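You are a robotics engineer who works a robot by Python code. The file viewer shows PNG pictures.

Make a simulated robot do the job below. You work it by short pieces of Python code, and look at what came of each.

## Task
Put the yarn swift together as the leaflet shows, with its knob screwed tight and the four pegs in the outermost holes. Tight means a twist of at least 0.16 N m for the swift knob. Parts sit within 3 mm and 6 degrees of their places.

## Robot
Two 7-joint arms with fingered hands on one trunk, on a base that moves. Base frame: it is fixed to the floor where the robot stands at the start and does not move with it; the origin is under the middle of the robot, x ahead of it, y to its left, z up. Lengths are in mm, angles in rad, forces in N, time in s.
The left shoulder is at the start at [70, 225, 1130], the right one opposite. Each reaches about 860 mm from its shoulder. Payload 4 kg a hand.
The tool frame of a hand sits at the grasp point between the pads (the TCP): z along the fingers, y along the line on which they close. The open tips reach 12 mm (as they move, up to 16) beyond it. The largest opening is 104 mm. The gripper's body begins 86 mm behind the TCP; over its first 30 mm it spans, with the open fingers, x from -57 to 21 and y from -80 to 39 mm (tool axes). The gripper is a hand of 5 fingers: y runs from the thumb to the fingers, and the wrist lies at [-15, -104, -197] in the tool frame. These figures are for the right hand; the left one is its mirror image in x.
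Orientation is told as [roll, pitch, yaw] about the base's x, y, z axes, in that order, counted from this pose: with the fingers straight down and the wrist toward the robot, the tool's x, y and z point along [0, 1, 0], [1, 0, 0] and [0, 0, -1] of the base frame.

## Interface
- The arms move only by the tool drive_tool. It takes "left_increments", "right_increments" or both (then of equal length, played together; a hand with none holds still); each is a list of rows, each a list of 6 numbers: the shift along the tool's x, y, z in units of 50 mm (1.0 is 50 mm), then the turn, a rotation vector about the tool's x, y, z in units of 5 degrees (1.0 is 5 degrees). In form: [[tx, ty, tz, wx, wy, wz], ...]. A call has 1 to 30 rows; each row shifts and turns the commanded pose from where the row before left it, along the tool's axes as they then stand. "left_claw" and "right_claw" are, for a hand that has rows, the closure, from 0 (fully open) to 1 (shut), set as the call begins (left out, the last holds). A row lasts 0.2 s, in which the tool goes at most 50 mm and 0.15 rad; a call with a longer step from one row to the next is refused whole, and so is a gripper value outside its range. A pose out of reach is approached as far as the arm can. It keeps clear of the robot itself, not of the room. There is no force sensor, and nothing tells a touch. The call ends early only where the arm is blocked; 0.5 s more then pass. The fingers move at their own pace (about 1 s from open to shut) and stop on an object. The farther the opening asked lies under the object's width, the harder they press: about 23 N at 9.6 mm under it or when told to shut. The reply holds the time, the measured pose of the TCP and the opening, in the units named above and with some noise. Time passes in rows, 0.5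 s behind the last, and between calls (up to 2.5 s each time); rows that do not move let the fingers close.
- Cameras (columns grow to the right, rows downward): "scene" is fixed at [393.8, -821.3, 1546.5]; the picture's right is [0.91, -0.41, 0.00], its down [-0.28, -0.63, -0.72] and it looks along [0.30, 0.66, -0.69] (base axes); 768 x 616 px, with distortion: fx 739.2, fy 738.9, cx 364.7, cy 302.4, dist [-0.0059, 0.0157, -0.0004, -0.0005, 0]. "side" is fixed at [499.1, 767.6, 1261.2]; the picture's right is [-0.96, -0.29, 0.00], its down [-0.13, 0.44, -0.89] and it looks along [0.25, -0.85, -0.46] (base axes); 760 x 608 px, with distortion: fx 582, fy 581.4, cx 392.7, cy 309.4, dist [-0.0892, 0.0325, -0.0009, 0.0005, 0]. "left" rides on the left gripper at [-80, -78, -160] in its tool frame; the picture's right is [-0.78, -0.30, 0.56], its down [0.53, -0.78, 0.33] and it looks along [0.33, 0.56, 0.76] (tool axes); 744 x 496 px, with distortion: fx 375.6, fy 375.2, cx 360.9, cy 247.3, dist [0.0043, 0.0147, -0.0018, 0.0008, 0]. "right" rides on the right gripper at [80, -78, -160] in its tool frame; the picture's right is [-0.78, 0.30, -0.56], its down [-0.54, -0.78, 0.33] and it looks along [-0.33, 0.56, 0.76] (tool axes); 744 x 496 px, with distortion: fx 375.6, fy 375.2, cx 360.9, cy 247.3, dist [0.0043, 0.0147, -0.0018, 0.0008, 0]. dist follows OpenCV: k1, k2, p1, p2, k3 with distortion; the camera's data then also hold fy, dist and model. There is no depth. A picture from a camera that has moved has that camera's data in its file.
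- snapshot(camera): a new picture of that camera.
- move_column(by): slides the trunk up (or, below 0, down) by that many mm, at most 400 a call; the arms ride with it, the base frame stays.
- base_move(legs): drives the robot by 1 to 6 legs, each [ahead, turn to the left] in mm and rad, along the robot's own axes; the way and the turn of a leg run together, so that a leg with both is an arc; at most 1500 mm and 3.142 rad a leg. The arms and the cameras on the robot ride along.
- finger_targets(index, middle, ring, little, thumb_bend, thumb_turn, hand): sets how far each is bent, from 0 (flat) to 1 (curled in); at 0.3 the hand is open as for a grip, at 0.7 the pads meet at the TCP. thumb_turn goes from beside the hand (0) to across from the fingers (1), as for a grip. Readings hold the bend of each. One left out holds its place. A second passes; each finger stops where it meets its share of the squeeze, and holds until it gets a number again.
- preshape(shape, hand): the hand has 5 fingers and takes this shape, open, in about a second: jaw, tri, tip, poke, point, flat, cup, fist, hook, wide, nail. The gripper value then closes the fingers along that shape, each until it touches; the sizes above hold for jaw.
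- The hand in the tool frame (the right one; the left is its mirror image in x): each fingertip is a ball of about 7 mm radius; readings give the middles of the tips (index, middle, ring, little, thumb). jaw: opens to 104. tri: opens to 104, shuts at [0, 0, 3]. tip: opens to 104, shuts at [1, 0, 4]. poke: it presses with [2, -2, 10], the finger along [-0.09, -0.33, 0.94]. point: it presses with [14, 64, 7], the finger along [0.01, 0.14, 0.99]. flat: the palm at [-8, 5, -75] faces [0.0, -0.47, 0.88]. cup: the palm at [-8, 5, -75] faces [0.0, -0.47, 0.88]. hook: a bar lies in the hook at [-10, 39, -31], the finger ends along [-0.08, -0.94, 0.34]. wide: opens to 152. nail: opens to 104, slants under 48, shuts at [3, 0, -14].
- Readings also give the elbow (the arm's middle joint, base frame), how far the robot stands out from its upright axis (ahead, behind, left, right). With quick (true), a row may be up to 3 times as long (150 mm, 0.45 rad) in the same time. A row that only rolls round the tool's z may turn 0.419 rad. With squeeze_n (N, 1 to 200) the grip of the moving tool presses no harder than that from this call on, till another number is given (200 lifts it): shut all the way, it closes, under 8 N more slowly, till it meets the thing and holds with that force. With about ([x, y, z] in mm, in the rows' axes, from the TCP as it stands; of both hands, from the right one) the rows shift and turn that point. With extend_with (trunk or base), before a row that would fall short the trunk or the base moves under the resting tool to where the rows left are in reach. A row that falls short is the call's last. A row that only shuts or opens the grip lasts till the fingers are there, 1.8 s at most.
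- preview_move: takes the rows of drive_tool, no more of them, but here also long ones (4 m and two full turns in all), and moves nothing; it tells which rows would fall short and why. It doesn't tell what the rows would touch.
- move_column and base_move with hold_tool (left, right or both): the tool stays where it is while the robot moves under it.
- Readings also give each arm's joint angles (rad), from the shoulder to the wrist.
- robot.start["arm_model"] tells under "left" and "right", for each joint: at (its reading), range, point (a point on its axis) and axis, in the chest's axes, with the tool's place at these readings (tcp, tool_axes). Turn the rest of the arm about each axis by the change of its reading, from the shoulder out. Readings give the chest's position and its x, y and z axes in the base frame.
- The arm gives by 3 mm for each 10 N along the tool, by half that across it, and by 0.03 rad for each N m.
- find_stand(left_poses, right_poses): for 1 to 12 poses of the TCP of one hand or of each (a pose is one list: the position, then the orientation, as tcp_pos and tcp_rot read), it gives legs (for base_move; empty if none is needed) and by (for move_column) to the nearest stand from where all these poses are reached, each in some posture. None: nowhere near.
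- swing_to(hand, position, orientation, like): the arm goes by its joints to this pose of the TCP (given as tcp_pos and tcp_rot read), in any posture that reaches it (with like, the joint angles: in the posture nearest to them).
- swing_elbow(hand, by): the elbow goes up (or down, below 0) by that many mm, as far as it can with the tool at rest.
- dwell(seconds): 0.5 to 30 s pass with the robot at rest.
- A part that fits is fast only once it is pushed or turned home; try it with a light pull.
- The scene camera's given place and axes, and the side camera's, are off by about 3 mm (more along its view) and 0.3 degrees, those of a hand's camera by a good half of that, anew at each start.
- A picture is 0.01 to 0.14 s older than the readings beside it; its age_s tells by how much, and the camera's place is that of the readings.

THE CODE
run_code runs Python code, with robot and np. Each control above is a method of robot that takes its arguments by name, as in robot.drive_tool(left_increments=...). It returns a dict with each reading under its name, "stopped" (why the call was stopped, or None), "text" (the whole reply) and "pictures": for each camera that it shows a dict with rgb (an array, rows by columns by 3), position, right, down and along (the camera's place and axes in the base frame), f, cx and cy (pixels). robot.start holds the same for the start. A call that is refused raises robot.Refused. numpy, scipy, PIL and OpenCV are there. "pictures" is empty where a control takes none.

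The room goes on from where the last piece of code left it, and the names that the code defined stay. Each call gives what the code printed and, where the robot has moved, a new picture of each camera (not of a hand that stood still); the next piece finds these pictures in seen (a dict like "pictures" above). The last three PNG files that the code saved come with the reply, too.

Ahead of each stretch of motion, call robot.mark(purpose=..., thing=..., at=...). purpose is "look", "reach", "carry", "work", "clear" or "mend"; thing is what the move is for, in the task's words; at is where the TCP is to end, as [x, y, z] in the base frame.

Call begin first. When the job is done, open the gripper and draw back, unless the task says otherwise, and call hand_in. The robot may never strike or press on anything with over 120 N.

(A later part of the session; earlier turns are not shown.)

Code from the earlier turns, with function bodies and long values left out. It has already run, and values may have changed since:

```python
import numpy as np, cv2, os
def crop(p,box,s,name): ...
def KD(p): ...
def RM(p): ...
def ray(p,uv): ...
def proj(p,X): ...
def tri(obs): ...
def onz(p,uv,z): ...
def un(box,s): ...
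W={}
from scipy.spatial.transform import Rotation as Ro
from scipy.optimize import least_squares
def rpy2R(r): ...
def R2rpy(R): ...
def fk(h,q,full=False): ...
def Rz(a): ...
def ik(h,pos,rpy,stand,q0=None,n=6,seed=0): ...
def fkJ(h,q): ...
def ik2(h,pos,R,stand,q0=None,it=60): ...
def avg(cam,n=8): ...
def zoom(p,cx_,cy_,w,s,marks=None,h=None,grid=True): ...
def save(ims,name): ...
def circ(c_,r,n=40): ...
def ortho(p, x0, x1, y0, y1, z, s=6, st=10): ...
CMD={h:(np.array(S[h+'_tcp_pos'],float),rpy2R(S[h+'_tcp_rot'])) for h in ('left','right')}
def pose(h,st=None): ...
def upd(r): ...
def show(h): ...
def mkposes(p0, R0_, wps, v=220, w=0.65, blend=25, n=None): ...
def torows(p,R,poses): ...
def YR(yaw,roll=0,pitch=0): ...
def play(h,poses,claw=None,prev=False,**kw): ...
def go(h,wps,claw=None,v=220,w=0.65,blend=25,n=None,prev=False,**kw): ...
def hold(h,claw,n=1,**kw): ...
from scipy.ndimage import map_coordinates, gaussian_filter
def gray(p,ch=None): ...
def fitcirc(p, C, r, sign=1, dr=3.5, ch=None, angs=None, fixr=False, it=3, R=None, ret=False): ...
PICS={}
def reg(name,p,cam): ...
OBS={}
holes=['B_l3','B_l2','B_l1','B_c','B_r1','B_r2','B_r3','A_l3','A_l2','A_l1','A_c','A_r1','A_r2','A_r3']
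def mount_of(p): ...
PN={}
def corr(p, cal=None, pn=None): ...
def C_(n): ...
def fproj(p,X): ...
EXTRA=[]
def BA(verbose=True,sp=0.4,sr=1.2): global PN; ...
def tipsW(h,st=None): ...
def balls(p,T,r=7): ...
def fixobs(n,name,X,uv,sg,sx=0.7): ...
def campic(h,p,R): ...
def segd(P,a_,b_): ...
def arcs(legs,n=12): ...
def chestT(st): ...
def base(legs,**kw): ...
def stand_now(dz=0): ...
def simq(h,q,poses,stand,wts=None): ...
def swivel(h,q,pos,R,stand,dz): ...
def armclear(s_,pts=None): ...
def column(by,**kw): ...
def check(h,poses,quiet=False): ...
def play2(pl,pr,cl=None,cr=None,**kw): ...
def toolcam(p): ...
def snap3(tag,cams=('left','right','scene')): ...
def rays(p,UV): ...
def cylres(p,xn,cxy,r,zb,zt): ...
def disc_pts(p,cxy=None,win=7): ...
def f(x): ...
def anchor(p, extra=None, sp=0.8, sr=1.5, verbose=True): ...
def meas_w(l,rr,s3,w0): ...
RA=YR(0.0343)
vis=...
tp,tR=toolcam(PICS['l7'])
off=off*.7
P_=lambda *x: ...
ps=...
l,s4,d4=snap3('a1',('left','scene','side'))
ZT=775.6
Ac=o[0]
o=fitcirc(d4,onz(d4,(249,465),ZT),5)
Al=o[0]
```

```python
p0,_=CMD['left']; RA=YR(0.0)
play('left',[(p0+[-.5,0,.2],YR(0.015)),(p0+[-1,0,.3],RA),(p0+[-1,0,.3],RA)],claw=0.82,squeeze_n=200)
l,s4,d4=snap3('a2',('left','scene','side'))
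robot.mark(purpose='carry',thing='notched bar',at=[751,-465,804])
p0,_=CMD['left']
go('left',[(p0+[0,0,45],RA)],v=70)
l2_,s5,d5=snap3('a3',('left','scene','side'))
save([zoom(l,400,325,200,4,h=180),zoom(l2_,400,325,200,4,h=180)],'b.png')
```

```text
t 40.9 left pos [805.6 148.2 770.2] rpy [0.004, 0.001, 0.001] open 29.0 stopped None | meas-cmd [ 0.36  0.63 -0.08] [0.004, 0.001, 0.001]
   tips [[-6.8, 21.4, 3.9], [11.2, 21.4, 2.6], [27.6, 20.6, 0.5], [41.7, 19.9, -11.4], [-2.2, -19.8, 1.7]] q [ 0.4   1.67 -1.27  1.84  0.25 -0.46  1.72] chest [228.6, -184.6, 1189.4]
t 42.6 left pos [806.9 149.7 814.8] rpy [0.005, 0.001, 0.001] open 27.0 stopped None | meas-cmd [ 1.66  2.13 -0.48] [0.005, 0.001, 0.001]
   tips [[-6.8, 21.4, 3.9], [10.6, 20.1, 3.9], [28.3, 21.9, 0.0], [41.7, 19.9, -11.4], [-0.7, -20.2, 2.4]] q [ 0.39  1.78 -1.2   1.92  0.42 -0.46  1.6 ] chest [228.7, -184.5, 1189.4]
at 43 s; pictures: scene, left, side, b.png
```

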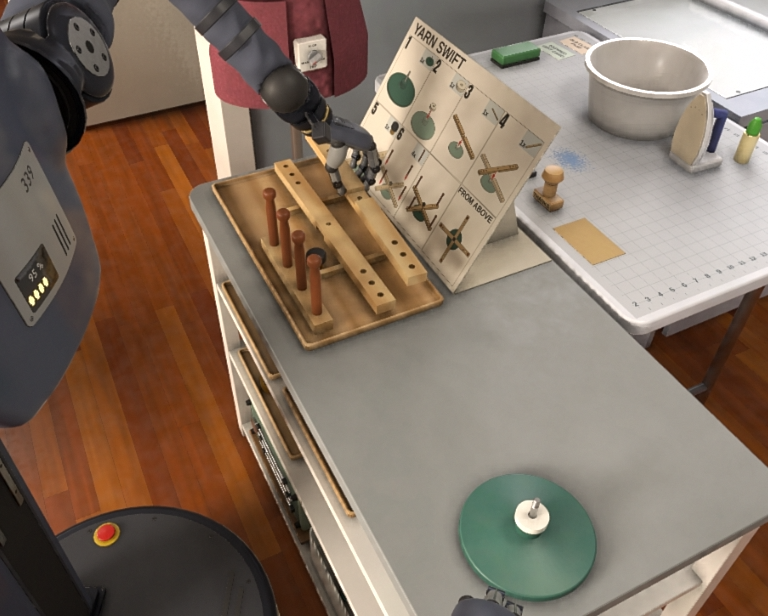

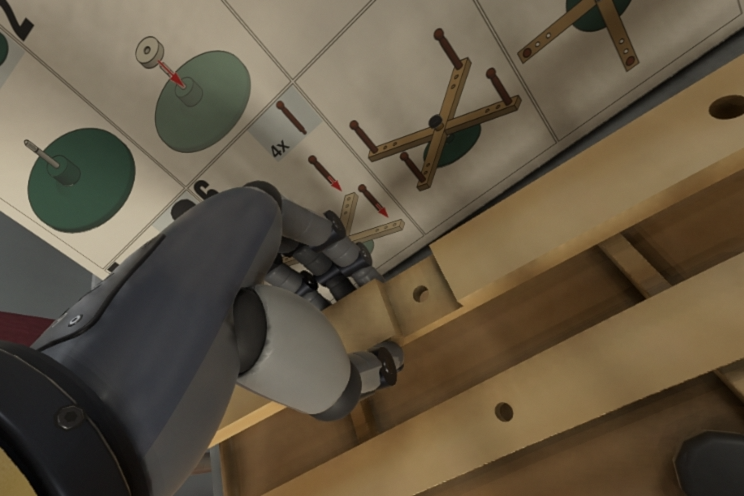

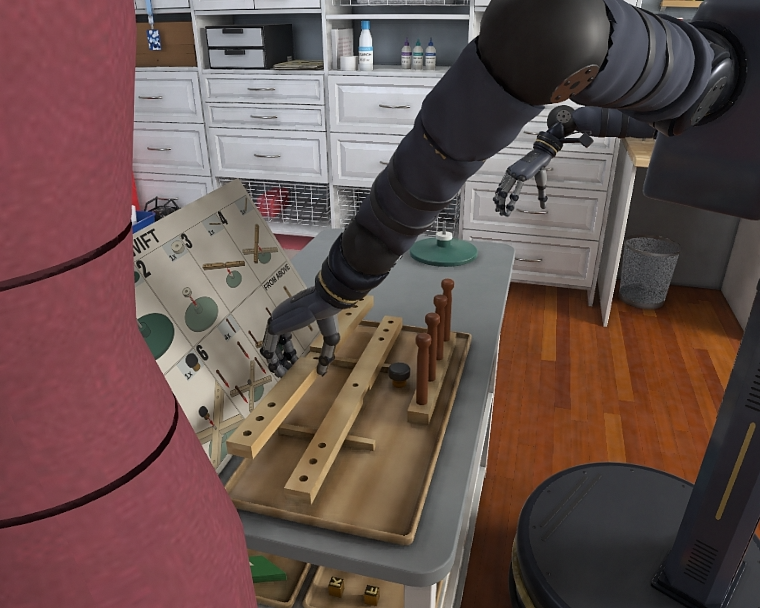

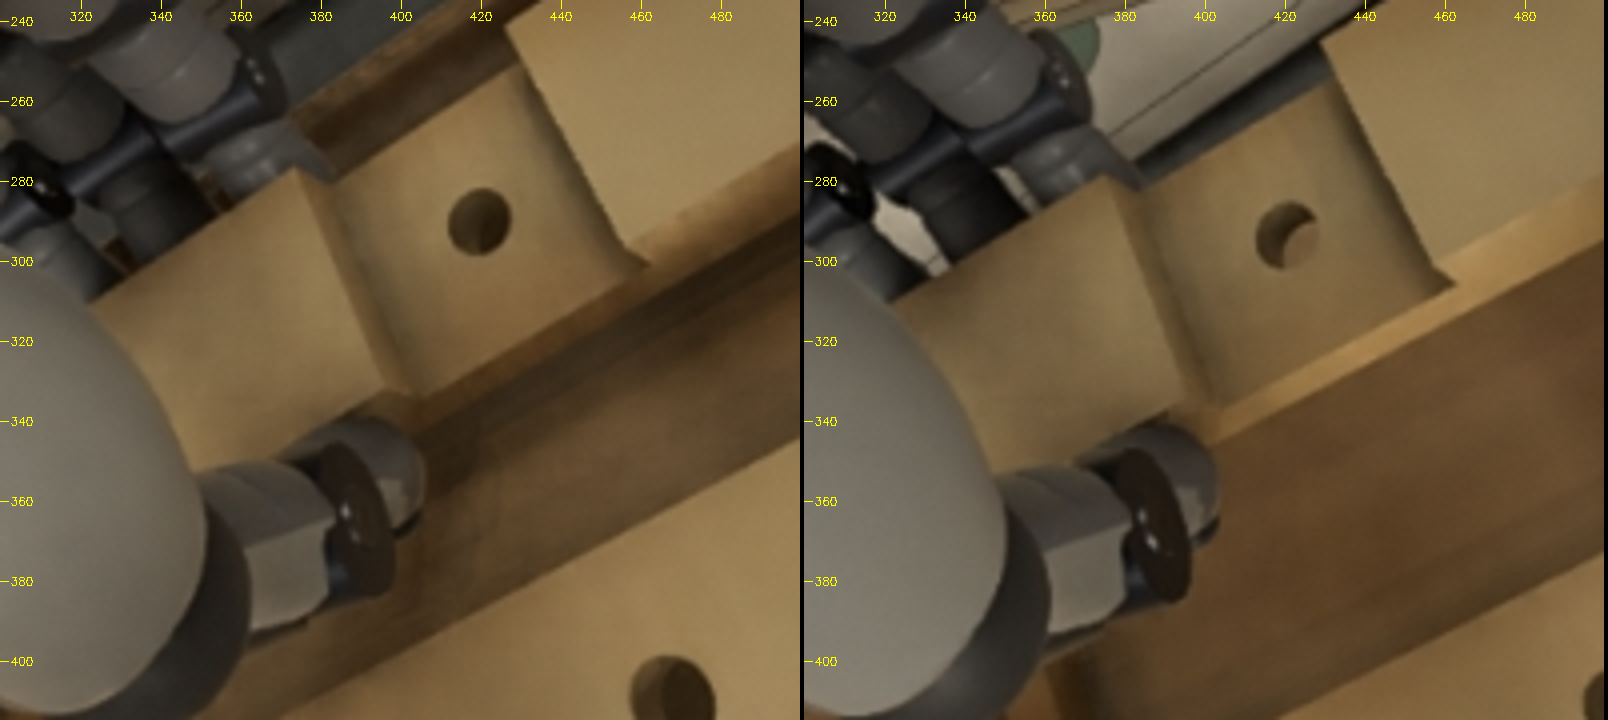

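```python
def seg(a_,b_,n):
    a_=np.array(a_,float);b_=np.array(b_,float); t=np.linspace(0,1,n)[:,None]; return a_+t*(b_-a_),np.tile((b_-a_)/np.linalg.norm(b_-a_),(n,1))
def ring(c_,r,n):
    t=np.linspace(0,2*np.pi,n,endpoint=False); return circ(c_,r,n),np.c_[-np.sin(t),np.cos(t),0*t]
def barmodel(kind):
    # frame: x across, y along, z up; origin on the top face over the middle hole. rows: point, tangent, kind (0 edge,1 hole)
    w=16.1; E=[]
    for sx in (-1,1):
        if kind=='A':
            for sy in (-1,1): E.append((*seg([sx*w,sy*19,0],[sx*w,sy*212,0],40),0))
            E.append((*seg([sx*w,-10,-9.1],[sx*w,10,-9.1],6),0))
        else: E.append((*seg([sx*w,-212,0],[sx*w,212,0],86),0))
    for sy in (-1,1):
        E.append((*seg([-13,sy*215,0],[13,sy*215,0],5),0))
        if kind=='A': E.append((*seg([-13,sy*16.4,0],[13,sy*16.4,0],8),0))
        for u in (135,165,195): E.append((*ring([0,sy*u,0],4.95,14),1))
    E.append((*ring([0,0,-9.1 if kind=='A' else 0],4.25,20),1))
    return np.vstack([e[0] for e in E]),np.vstack([e[1] for e in E]),np.concatenate([[e[2]]*len(e[0]) for e in E])
def woody(p,uv):
    im=p['rgb']; u=np.clip(np.round(uv[:,0]).astype(int),0,im.shape[1]-1); v=np.clip(np.round(uv[:,1]).astype(int),0,im.shape[0]-1); c_=im[v,u].astype(float)
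    return (c_[:,0]-c_[:,2]>0.22*c_[:,0])&(c_[:,1]>0.68*c_[:,0])&(c_[:,0]>75)
def fitbar(cams,kind,t,R,wins=(8,5,3,2,2),verbose=True,fixed=None,wts=None):
    Pm,Tm,Km=barmodel(kind); t=np.array(t,float); R=R.copy()
    for win in wins:
        data=[]
        for p in cams:
            X=t+Pm@R.T; zc=(X-p['position'])@p['along']; ok=zc>40
            uv=fproj(p,X); uv2=fproj(p,X+.5*Tm@R.T); tg=uv2-uv; tg/=np.linalg.norm(tg,axis=1)[:,None]+1e-9; nn=np.c_[tg[:,1],-tg[:,0]]
            H,Wd=p['rgb'].shape[:2]; ok&=(uv[:,0]>win+2)&(uv[:,0]<Wd-win-3)&(uv[:,1]>win+2)&(uv[:,1]<H-win-3)
            Pin=Pm.copy(); e0=Km==0; Pin[e0,0]*=.55; Pin[e0&(np.abs(Pm[:,1])>214),1]*=.975; Pin[e0&(np.abs(np.abs(Pm[:,1])-16.4)<.01),1]*=1.35
            Pin[~e0]+=np.cross(Tm[~e0],[0,0,1.])*4.5
            uin=fproj(p,t+Pin@R.T); ok&=woody(p,uin); nn*=np.sign(((uin-uv)*nn).sum(1))[:,None]
            idx=np.where(ok)[0]
            if len(idx)==0: continue
            s=np.arange(-win,win+.01,.1); g=gray(p); S_=uv[idx,None]+s[None,:,None]*nn[idx,None]
            I=map_coordinates(g,[S_[...,1].ravel(),S_[...,0].ravel()],order=3,mode='nearest').reshape(len(idx),-1)
            G=gaussian_filter(np.gradient(I,axis=1),(0,3))*10; G=np.where(Km[idx,None]==1,G,np.abs(G))
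            j=G.argmax(1); k=(j>1)&(j<len(s)-2)&(G.max(1)>4); idx=idx[k]; j=j[k]
            data.append((p,idx,uv[idx]+s[j,None]*nn[idx],nn[idx]))
        def f(x):
            Rn=cv2.Rodrigues(x[3:]*1e-3)[0]@R; out=[((fproj(p,t+x[:3]+Pm[idx]@Rn.T)-m)*nn).sum(1)*np.where(Km[idx]==1,1,.6) for p,idx,m,nn in data]
            return np.concatenate(out+[x[:3]*.01,x[3:]*.002]+([] if fixed is None else [fixed(t+x[:3],Rn)]))
        sres=least_squares(f,np.zeros(6),loss='cauchy',f_scale=max(.25,win/10)); t=t+sres.x[:3]; R=cv2.Rodrigues(sres.x[3:]*1e-3)[0]@R
    if verbose: print('bar',kind,t,'rpy deg',np.degrees(Ro.from_matrix(R).as_euler('xyz')),'n',[len(d_[1]) for d_ in data],'med',np.median(np.abs(sres.fun)).round(2))
    return t,R
def barview(p,kind,t,R,s=2,box=None):
    Pm=barmodel(kind)[0]; X=t+Pm@R.T; X=X[(X-p['position'])@p['along']>40]; uv=fproj(p,X); H,Wd=p['rgb'].shape[:2]
    uv=uv[(uv[:,0]>0)&(uv[:,0]<Wd)&(uv[:,1]>0)&(uv[:,1]<H)]; lo=uv.min(0)-15; hi=uv.max(0)+15
    return zoom(p,*(lo+hi)/2,int(hi[0]-lo[0]),s,[uv],h=int(hi[1]-lo[1]))
def eul(*d): return Ro.from_euler('xyz',d,degrees=True).as_matrix()
c0=onz(l2_,(420.5,293.5),811); e1=tri([(d5,(236,445)),(s5,(309,138))])[0]; print(c0,onz(d5,(236,445),823),onz(s5,(417.5,267.5),818))
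tA,RAb=fitbar([l2_,s5,d5],'A',c0+[0,0,9.1],eul(.7,0,-.5))
save([barview(l2_,'A',tA,RAb,2)],'a.png'); save([barview(s5,'A',tA,RAb,5),barview(d5,'A',tA,RAb,5)],'b.png')
```

```text
[806.5  122.14 811.  ] [811.83 334.09 823.  ] [811.16 -85.47 818.  ]
bar A [806.87 121.83 820.26] rpy deg [2.31 1.59 0.02] n [114, 207, 220] med 0.13
at 43 s; pictures: a.png, b.png
```

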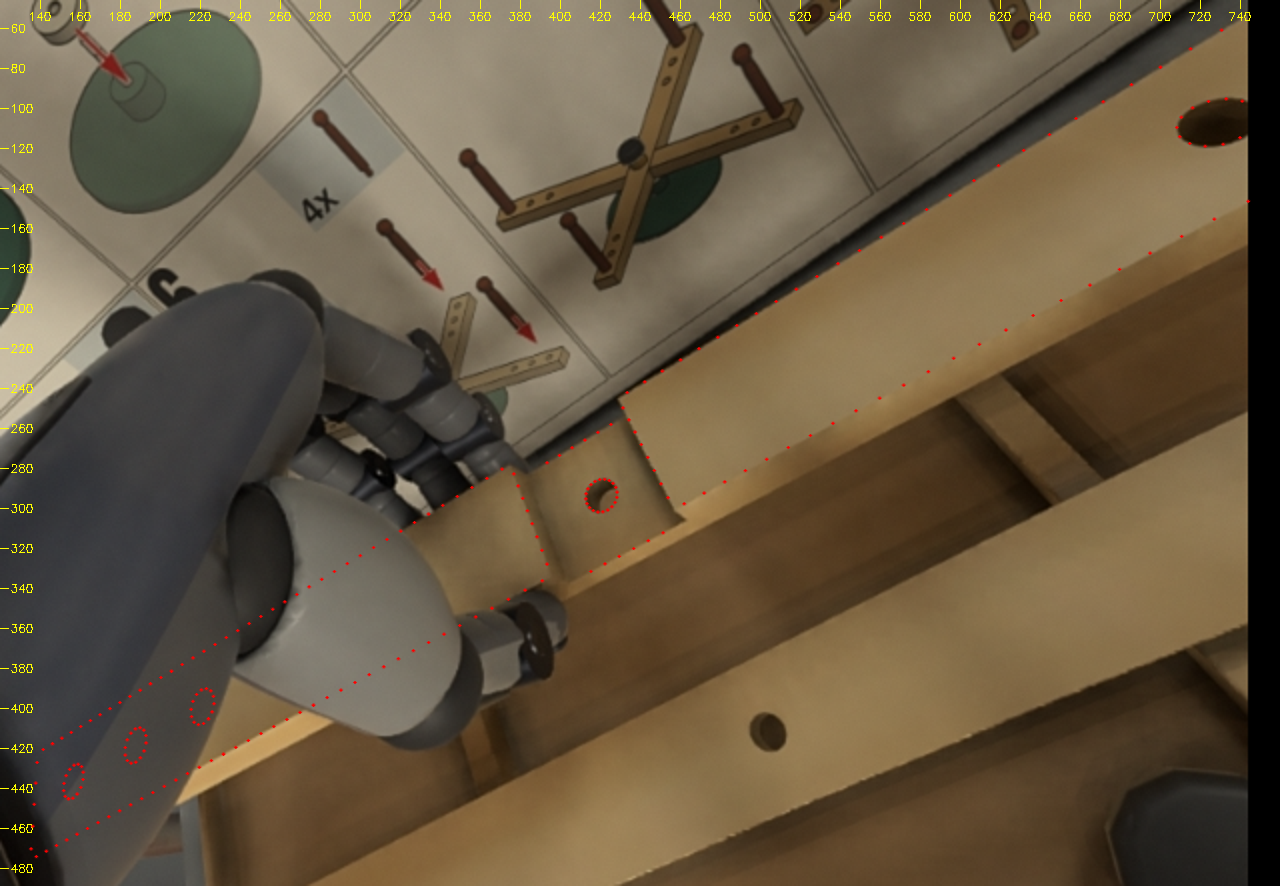

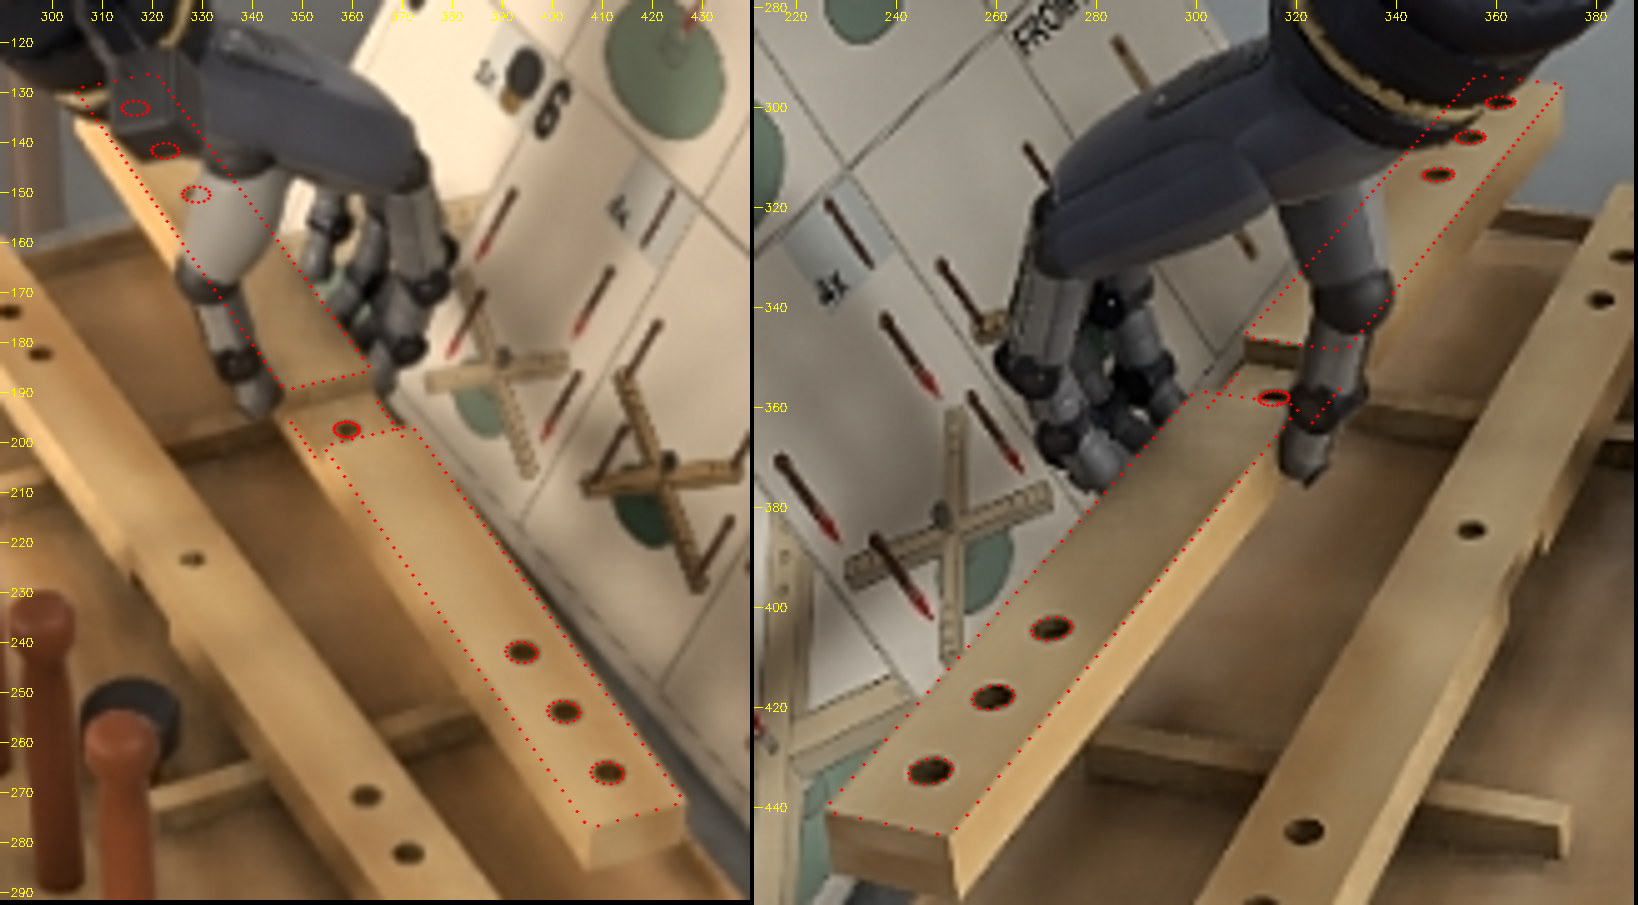

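```python
def grip_of(t,R,h='left'):
    # part pose relative to the commanded tool pose
    p,Rc=CMD[h]; return Rc.T@(t-p),Rc.T@R
def tool_for(G,t,R):
    Rc=R@G[1].T; return np.array(t,float)-Rc@G[0],Rc
GA=grip_of(tA,RAb); print(GA[0])
TIP=W['tip'].copy(); yA=-0.05
wps=[tool_for(GA,(800,100,868),Rz(0)),tool_for(GA,(TIP[0],TIP[1]+15,868),Rz(yA)),tool_for(GA,(TIP[0],TIP[1],850),Rz(yA))]
ps=mkposes(*CMD['left'],wps,v=200,blend=25); c=check('left',ps); print(ps[-1][0],R2rpy(ps[-1][1]))
if c['err']<1 and c['cl']>95 and c['m']>.08:
    robot.mark(purpose='carry',thing='notched bar',at=[753,-465,802])
    play('left',ps)
    l,rr,s3=snap3('a4'); l=anchor(PICS['a4left']); rr=anchor(PICS['a4right'])
    tA,RAb=fitbar([l,rr,s3],'A',(TIP[0],TIP[1],850),Rz(yA)); print('hole bottom - tip',tA+RAb@[0,0,-18.2]-TIP)
    save([barview(l,'A',tA,RAb,2)],'a.png'); save([barview(s3,'A',tA,RAb,3),barview(rr,'A',tA,RAb,3)],'b.png')
```

```text
[-25.74   1.63  -4.98]
check left 19 {'err': 0.04, 'm': 0.26, 'cl': 123.7, 'elz': 993.96} end el [ 638.65 -129.73 1001.76] [ 0.94  0.08 -1.19  1.4   0.22 -1.65  1.49]
[ 751.32 -466.64  843.94] [-0.04 -0.03 -0.05]
t 47.4 left pos [ 752.  -466.3  842.7] rpy [-0.042, -0.031, -0.055] open 27.0 stopped None | meas-cmd [ 0.68  0.34 -1.24] [-0.0018, -0.0031, -0.0058]
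   tips [[-5.7, 19.8, 4.5], [10.9, 21.7, 3.0], [26.8, 21.6, 0.0], [41.7, 19.9, -11.4], [0.0, -21.3, 2.0]] q [ 0.94  0.09 -1.19  1.41  0.22 -1.65  1.49] chest [228.5, -185.2, 1190.7]
anchor left 57 [-0.09  0.58  0.28  0.32  0.04 -0.01] res 0.14
anchor right 57 [ 0.47 -1.56  0.43 -0.72 -1.13 -1.14] res 0.2
bar A [ 750.43 -493.34  847.47] rpy deg [ 1.18 -1.18 -3.39] n [116, 83, 116] med 0.11
hole bottom - tip [-0.7  -0.79  9.15]
at 47 s; pictures: scene, left, side, a.png, b.png
```

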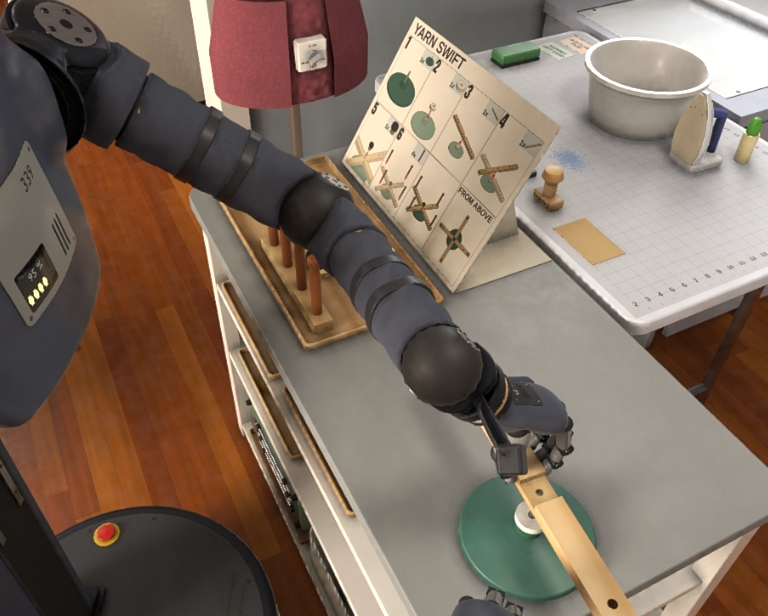

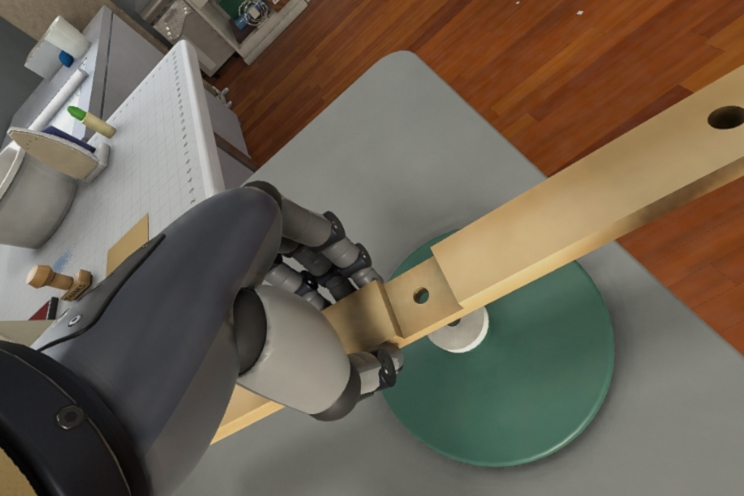

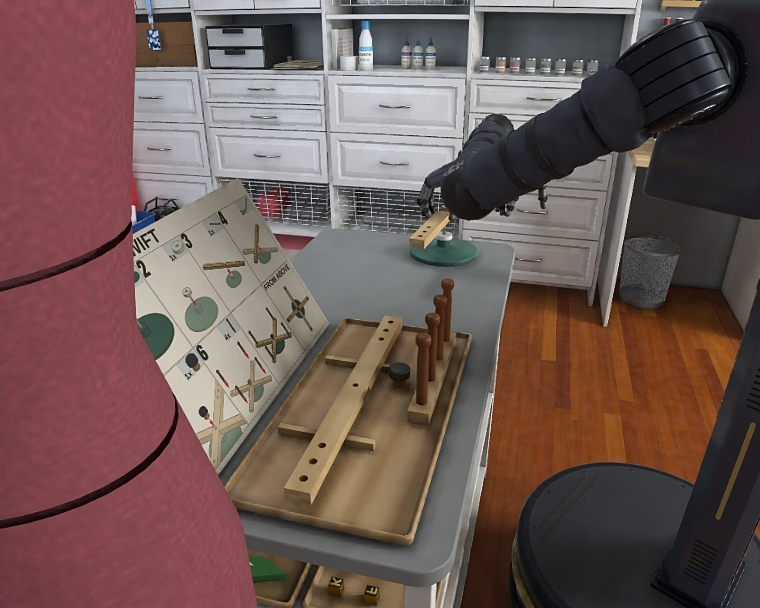

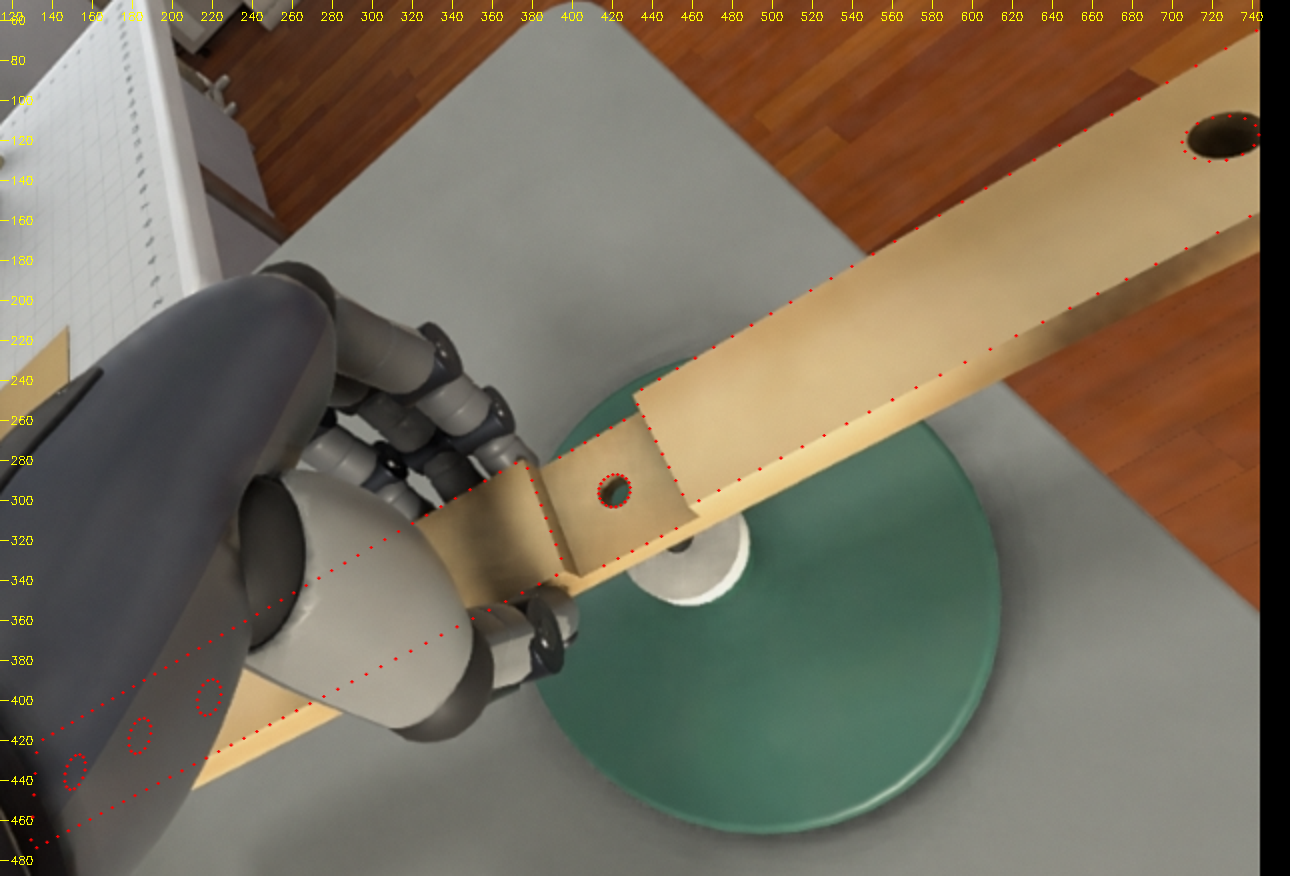

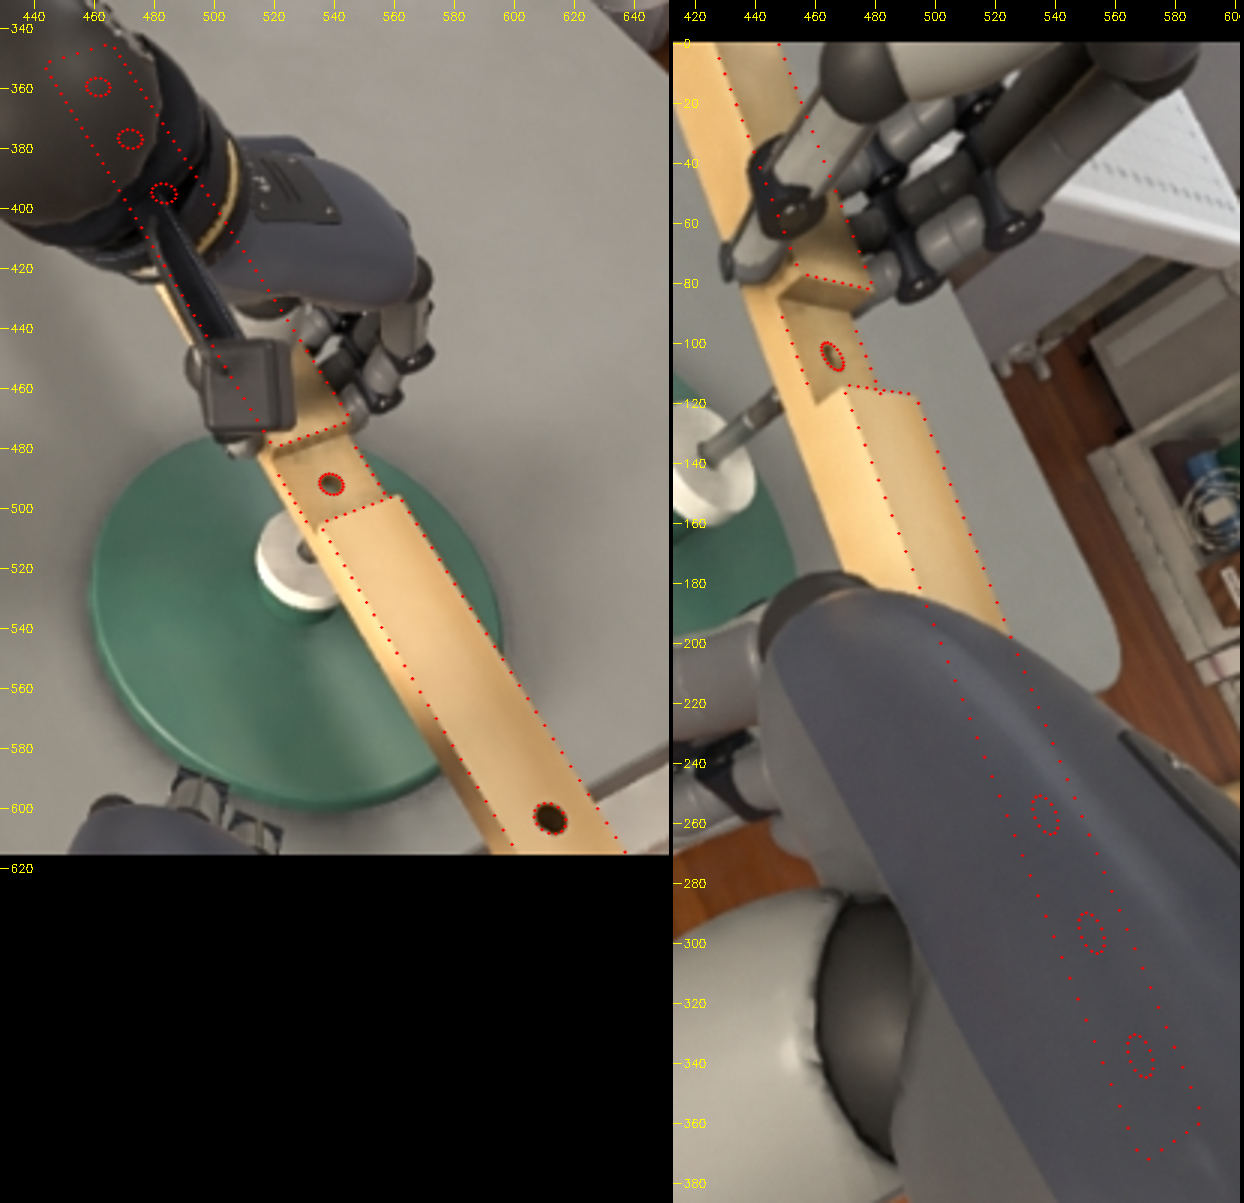

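```python
GA=grip_of(tA,RAb); yA=np.radians(-3.39); Rt=Rz(yA)
TIPC=TIP+[.1,.1,0]
ps=[tool_for(GA,(TIPC[0],TIPC[1],z),Rt) for z in (845,842,839.5,837,834,831,828)]
play('left',ps)
l,rr,s3=snap3('a5'); l=anchor(PICS['a5left']); rr=anchor(PICS['a5right'])
tA,RAb=fitbar([l,rr,s3],'A',(TIP[0],TIP[1],828),Rt); print('hole bottom - tip',tA+RAb@[0,0,-18.2]-TIP)
save([zoom(l,420,295,90,6),zoom(rr,450,120,80,6),zoom(s3,535,500,80,6)],'a.png')
```

```text
t 49.3 left pos [ 753.6 -463.6  822.3] rpy [-0.062, -0.009, -0.052] open 27.0 stopped None | meas-cmd [ 1.16  1.88 -1.64] [-0.0013, -0.002, -0.0029]
   tips [[-5.7, 19.8, 4.5], [10.9, 21.7, 3.0], [26.8, 21.6, 0.0], [41.7, 19.9, -11.4], [0.0, -21.3, 2.0]] q [ 0.91  0.1  -1.19  1.38  0.21 -1.59  1.5 ] chest [228.5, -185.2, 1190.7]
anchor left 67 [ 0.21 -0.59  0.51 -0.1  -0.09  0.03] res 0.19
anchor right 50 [ 0.97 -0.68  0.06 -0.24  0.31 -0.85] res 0.24
bar A [ 751.7  -491.39  826.98] rpy deg [ 0.23 -0.33 -3.22] n [117, 87, 106] med 0.11
hole bottom - tip [  0.27   0.87 -11.35]
at 49 s; pictures: scene, left, side, a.png
```

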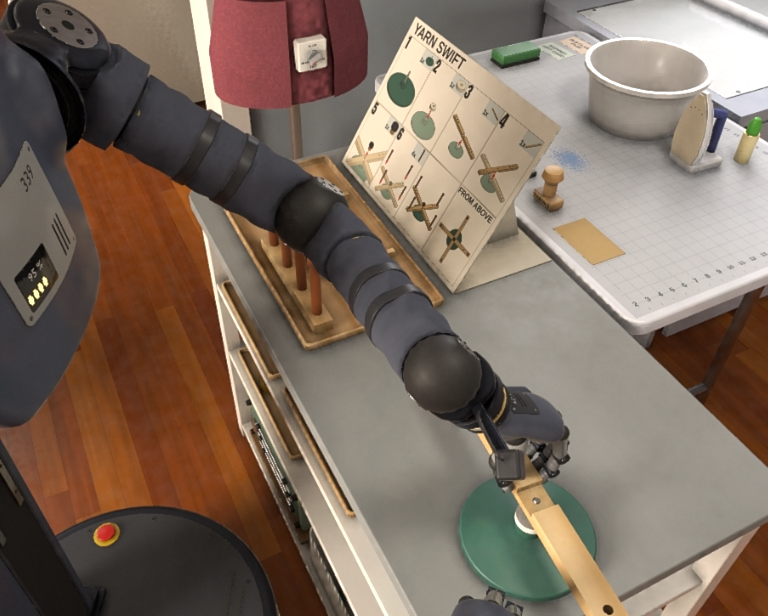

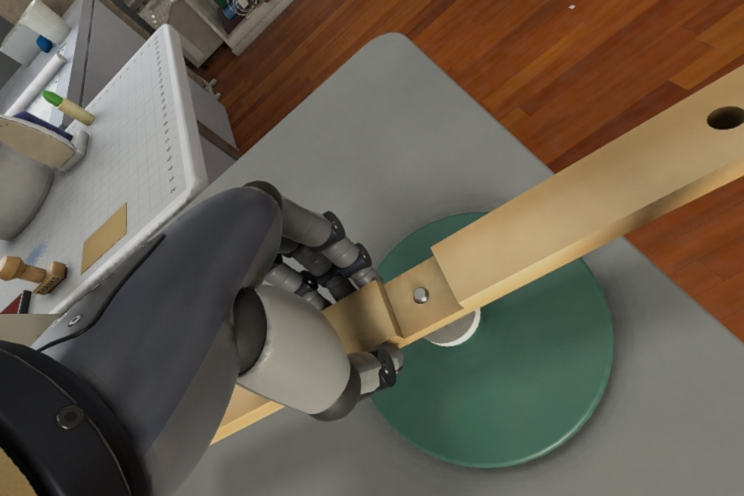

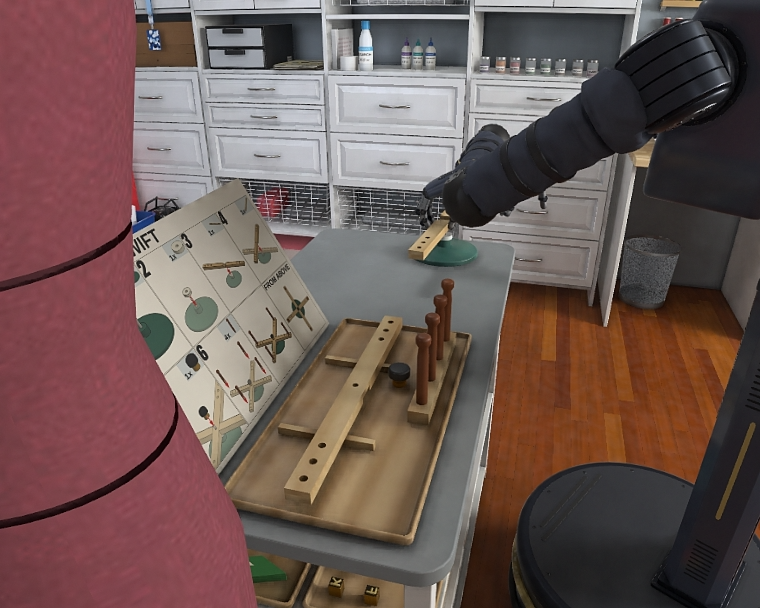

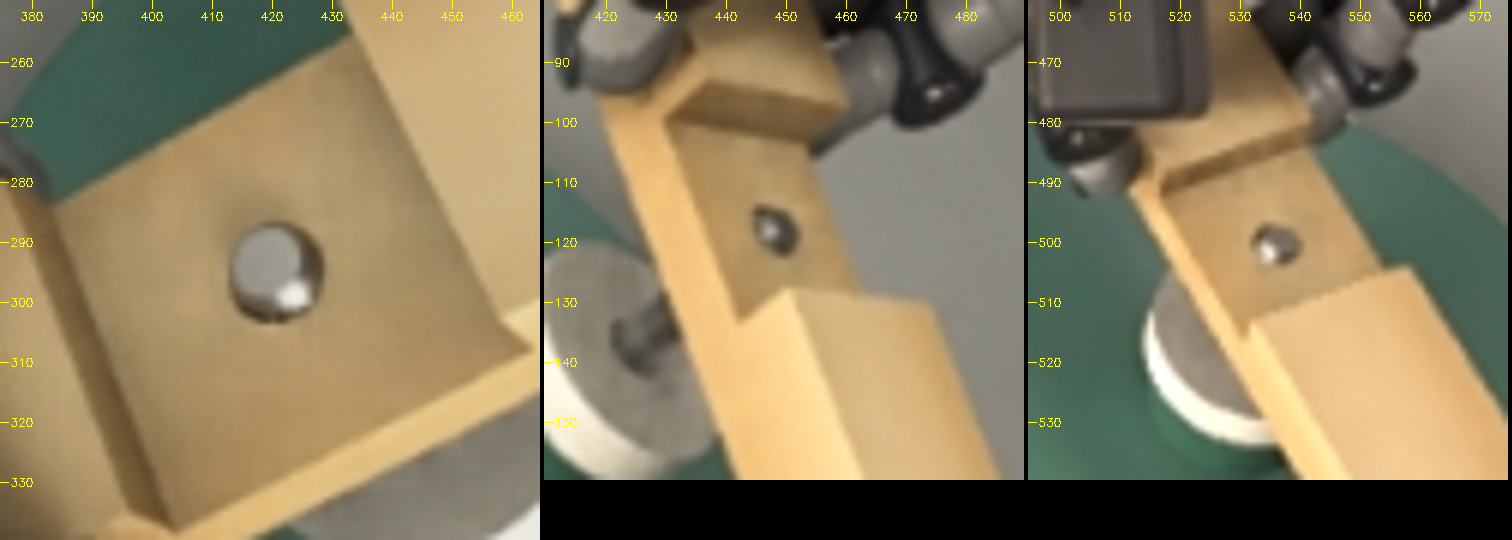

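```python
p0,R_=CMD['left']
go('left',[(p0+[-.1,-.4,-20.3],R_)],v=35)
l,rr,s3=snap3('a6'); l=anchor(PICS['a6left']); rr=anchor(PICS['a6right'])
tA,RAb=fitbar([l,rr,s3],'A',(TIP[0],TIP[1],808),Rt)
save([zoom(l,420,295,90,6),zoom(rr,430,135,80,6),zoom(s3,535,510,80,6)],'a.png')
```

```text
t 50.5 left pos [ 754.6 -464.6  801.5] rpy [-0.062, -0.009, -0.052] open 27.2 stopped None | meas-cmd [ 2.26  1.28 -2.14] [-0.0013, -0.002, -0.0029]
   tips [[-5.7, 19.8, 4.5], [10.9, 21.7, 3.0], [26.8, 21.6, 0.0], [41.7, 19.9, -11.4], [0.0, -21.3, 2.0]] q [ 0.88  0.09 -1.2   1.35  0.19 -1.55  1.51] chest [228.6, -185.2, 1190.7]
anchor left 65 [-0.04 -0.45  0.43 -0.2   0.21  0.  ] res 0.19
anchor right 47 [ 0.8  -0.87  0.14 -0.15 -0.23 -0.88] res 0.23
bar A [ 751.91 -492.09  807.35] rpy deg [ 0.13  0.3  -2.93] n [115, 90, 94] med 0.07
at 51 s; pictures: scene, left, side, a.png
```

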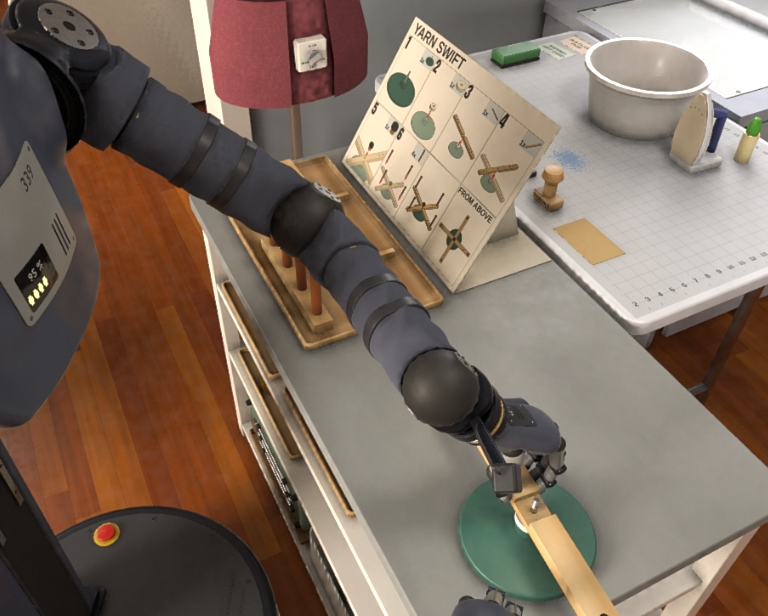

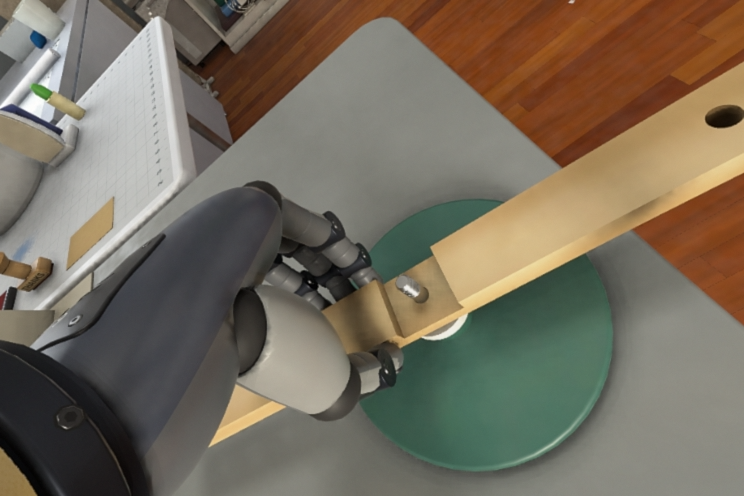

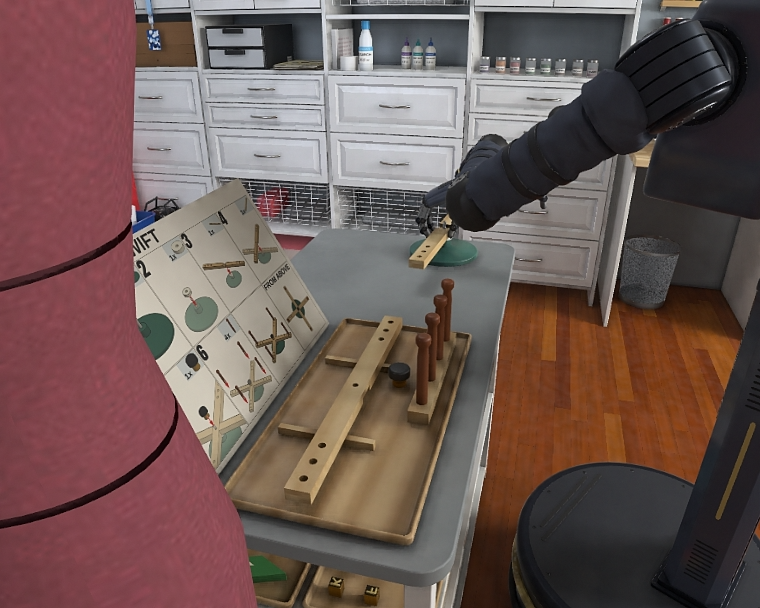

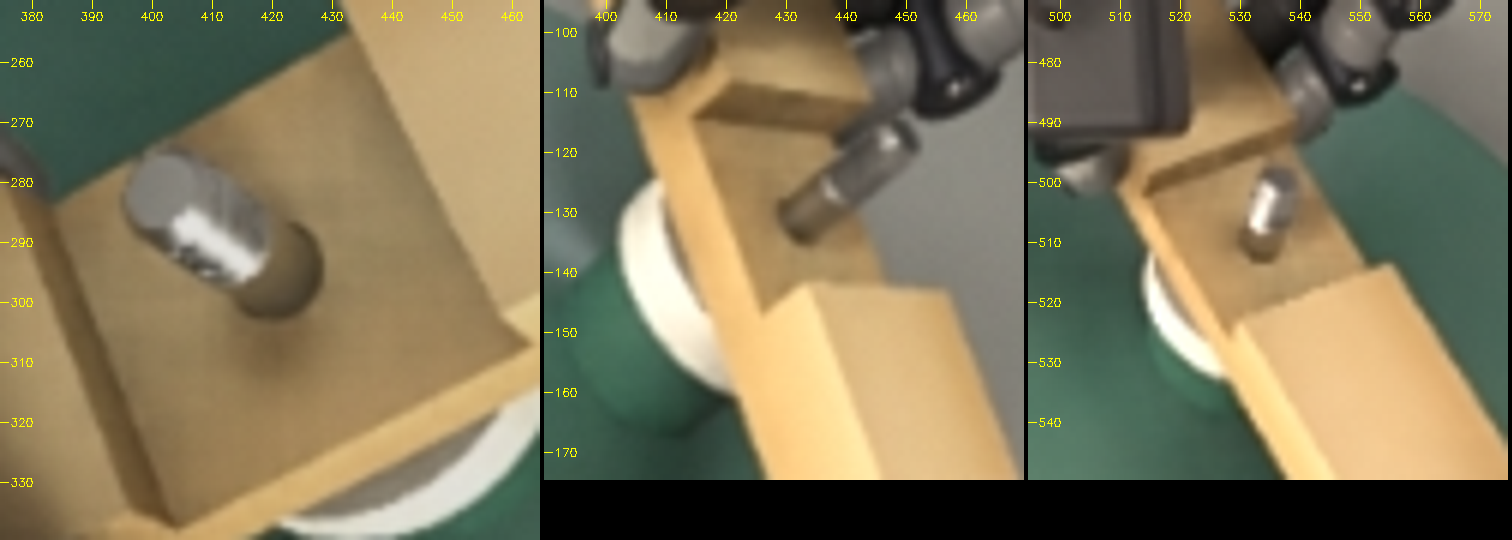

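```python
p0,R_=CMD['left']
robot.mark(purpose='clear',thing='notched bar',at=[753,-465,845])
play('left',[(p0,R_),(p0,R_),(p0+[0,0,5],R_),(p0+[0,0,20],R_),(p0+[0,0,42],R_)],claw=0.52)
RB=YR(0.033)
ps=mkposes(*CMD['left'],[((753,-420,885),YR(-.05)),((750,150,885),RB),((746.8,151.5,808),RB)],v=240,blend=30); c=check('left',ps)
if c['err']<1 and c['cl']>95:
    robot.mark(purpose='reach',thing='cross bar',at=[747,152,771])
    play('left',ps)
    l,rr,s3,d5=snap3('b1',('left','right','scene','side')); rr=anchor(PICS['b1right'])
    tA,RAb=fitbar([rr,s3,d5],'A',tA,RAb)
    tB,RBb=fitbar([s3,d5],'B',(747.9,120.3,775.6),Rz(.033)); tB2,_=fitbar([l],'B',tB,RBb,fixed=lambda t,R:np.r_[(t[2]-tB[2])*10,(R[2,:2])*1000])
    print('tool',toolcam(PICS['b1left'])[0]+tB-tB2-CMD['left'][0])
```

```text
t 52.8 left pos [ 751.7 -463.2  843.2] rpy [-0.064, -0.011, -0.052] open 48.9 stopped None | meas-cmd [-0.64  2.68 -2.44] [-0.0034, -0.0039, -0.0029]
   tips [[-6.5, 31.5, 3.9], [10.8, 31.5, 4.1], [27.7, 31.6, 0.2], [41.6, 33.7, -12.6], [-0.5, -32.7, 2.4]] q [ 0.93  0.1  -1.18  1.43  0.23 -1.64  1.49] chest [228.4, -185.2, 1190.6]
check left 17 {'err': 0.01, 'm': 0.14, 'cl': 132.35, 'elz': 1002.89} end el [ 505.1   288.79 1254.13] [ 0.53  1.85 -1.47  2.08  0.1  -0.52  1.91]
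t 56.7 left pos [749.6 152.5 808.7] rpy [-0.004, -0.002, 0.03] open 48.9 stopped None | meas-cmd [2.8 1.  0.7] [-0.0039, -0.0021, -0.003]
   tips [[-6.4, 32.4, 3.6], [10.8, 31.5, 4.1], [27.4, 31.4, 0.3], [41.6, 33.7, -12.6], [-0.5, -32.7, 2.4]] q [ 0.55  1.85 -1.49  2.07  0.1  -0.52  1.9 ] chest [229.0, -183.7, 1190.7]
anchor right 47 [ 0.98 -1.01  0.04 -0.36 -0.01 -1.05] res 0.28
bar A [ 752.21 -491.76  806.26] rpy deg [ 0.14  0.69 -2.3 ] n [107, 212] med 0.06
bar B [748.39 119.99 775.57] rpy deg [0.01 0.28 1.91] n [233, 207] med 0.06
bar B [747.48 121.27 776.15] rpy deg [0.12 0.   1.95] n [153] med 0.06
tool [ 1.33  1.53 -0.19]
at 57 s; pictures: scene, left, side
```

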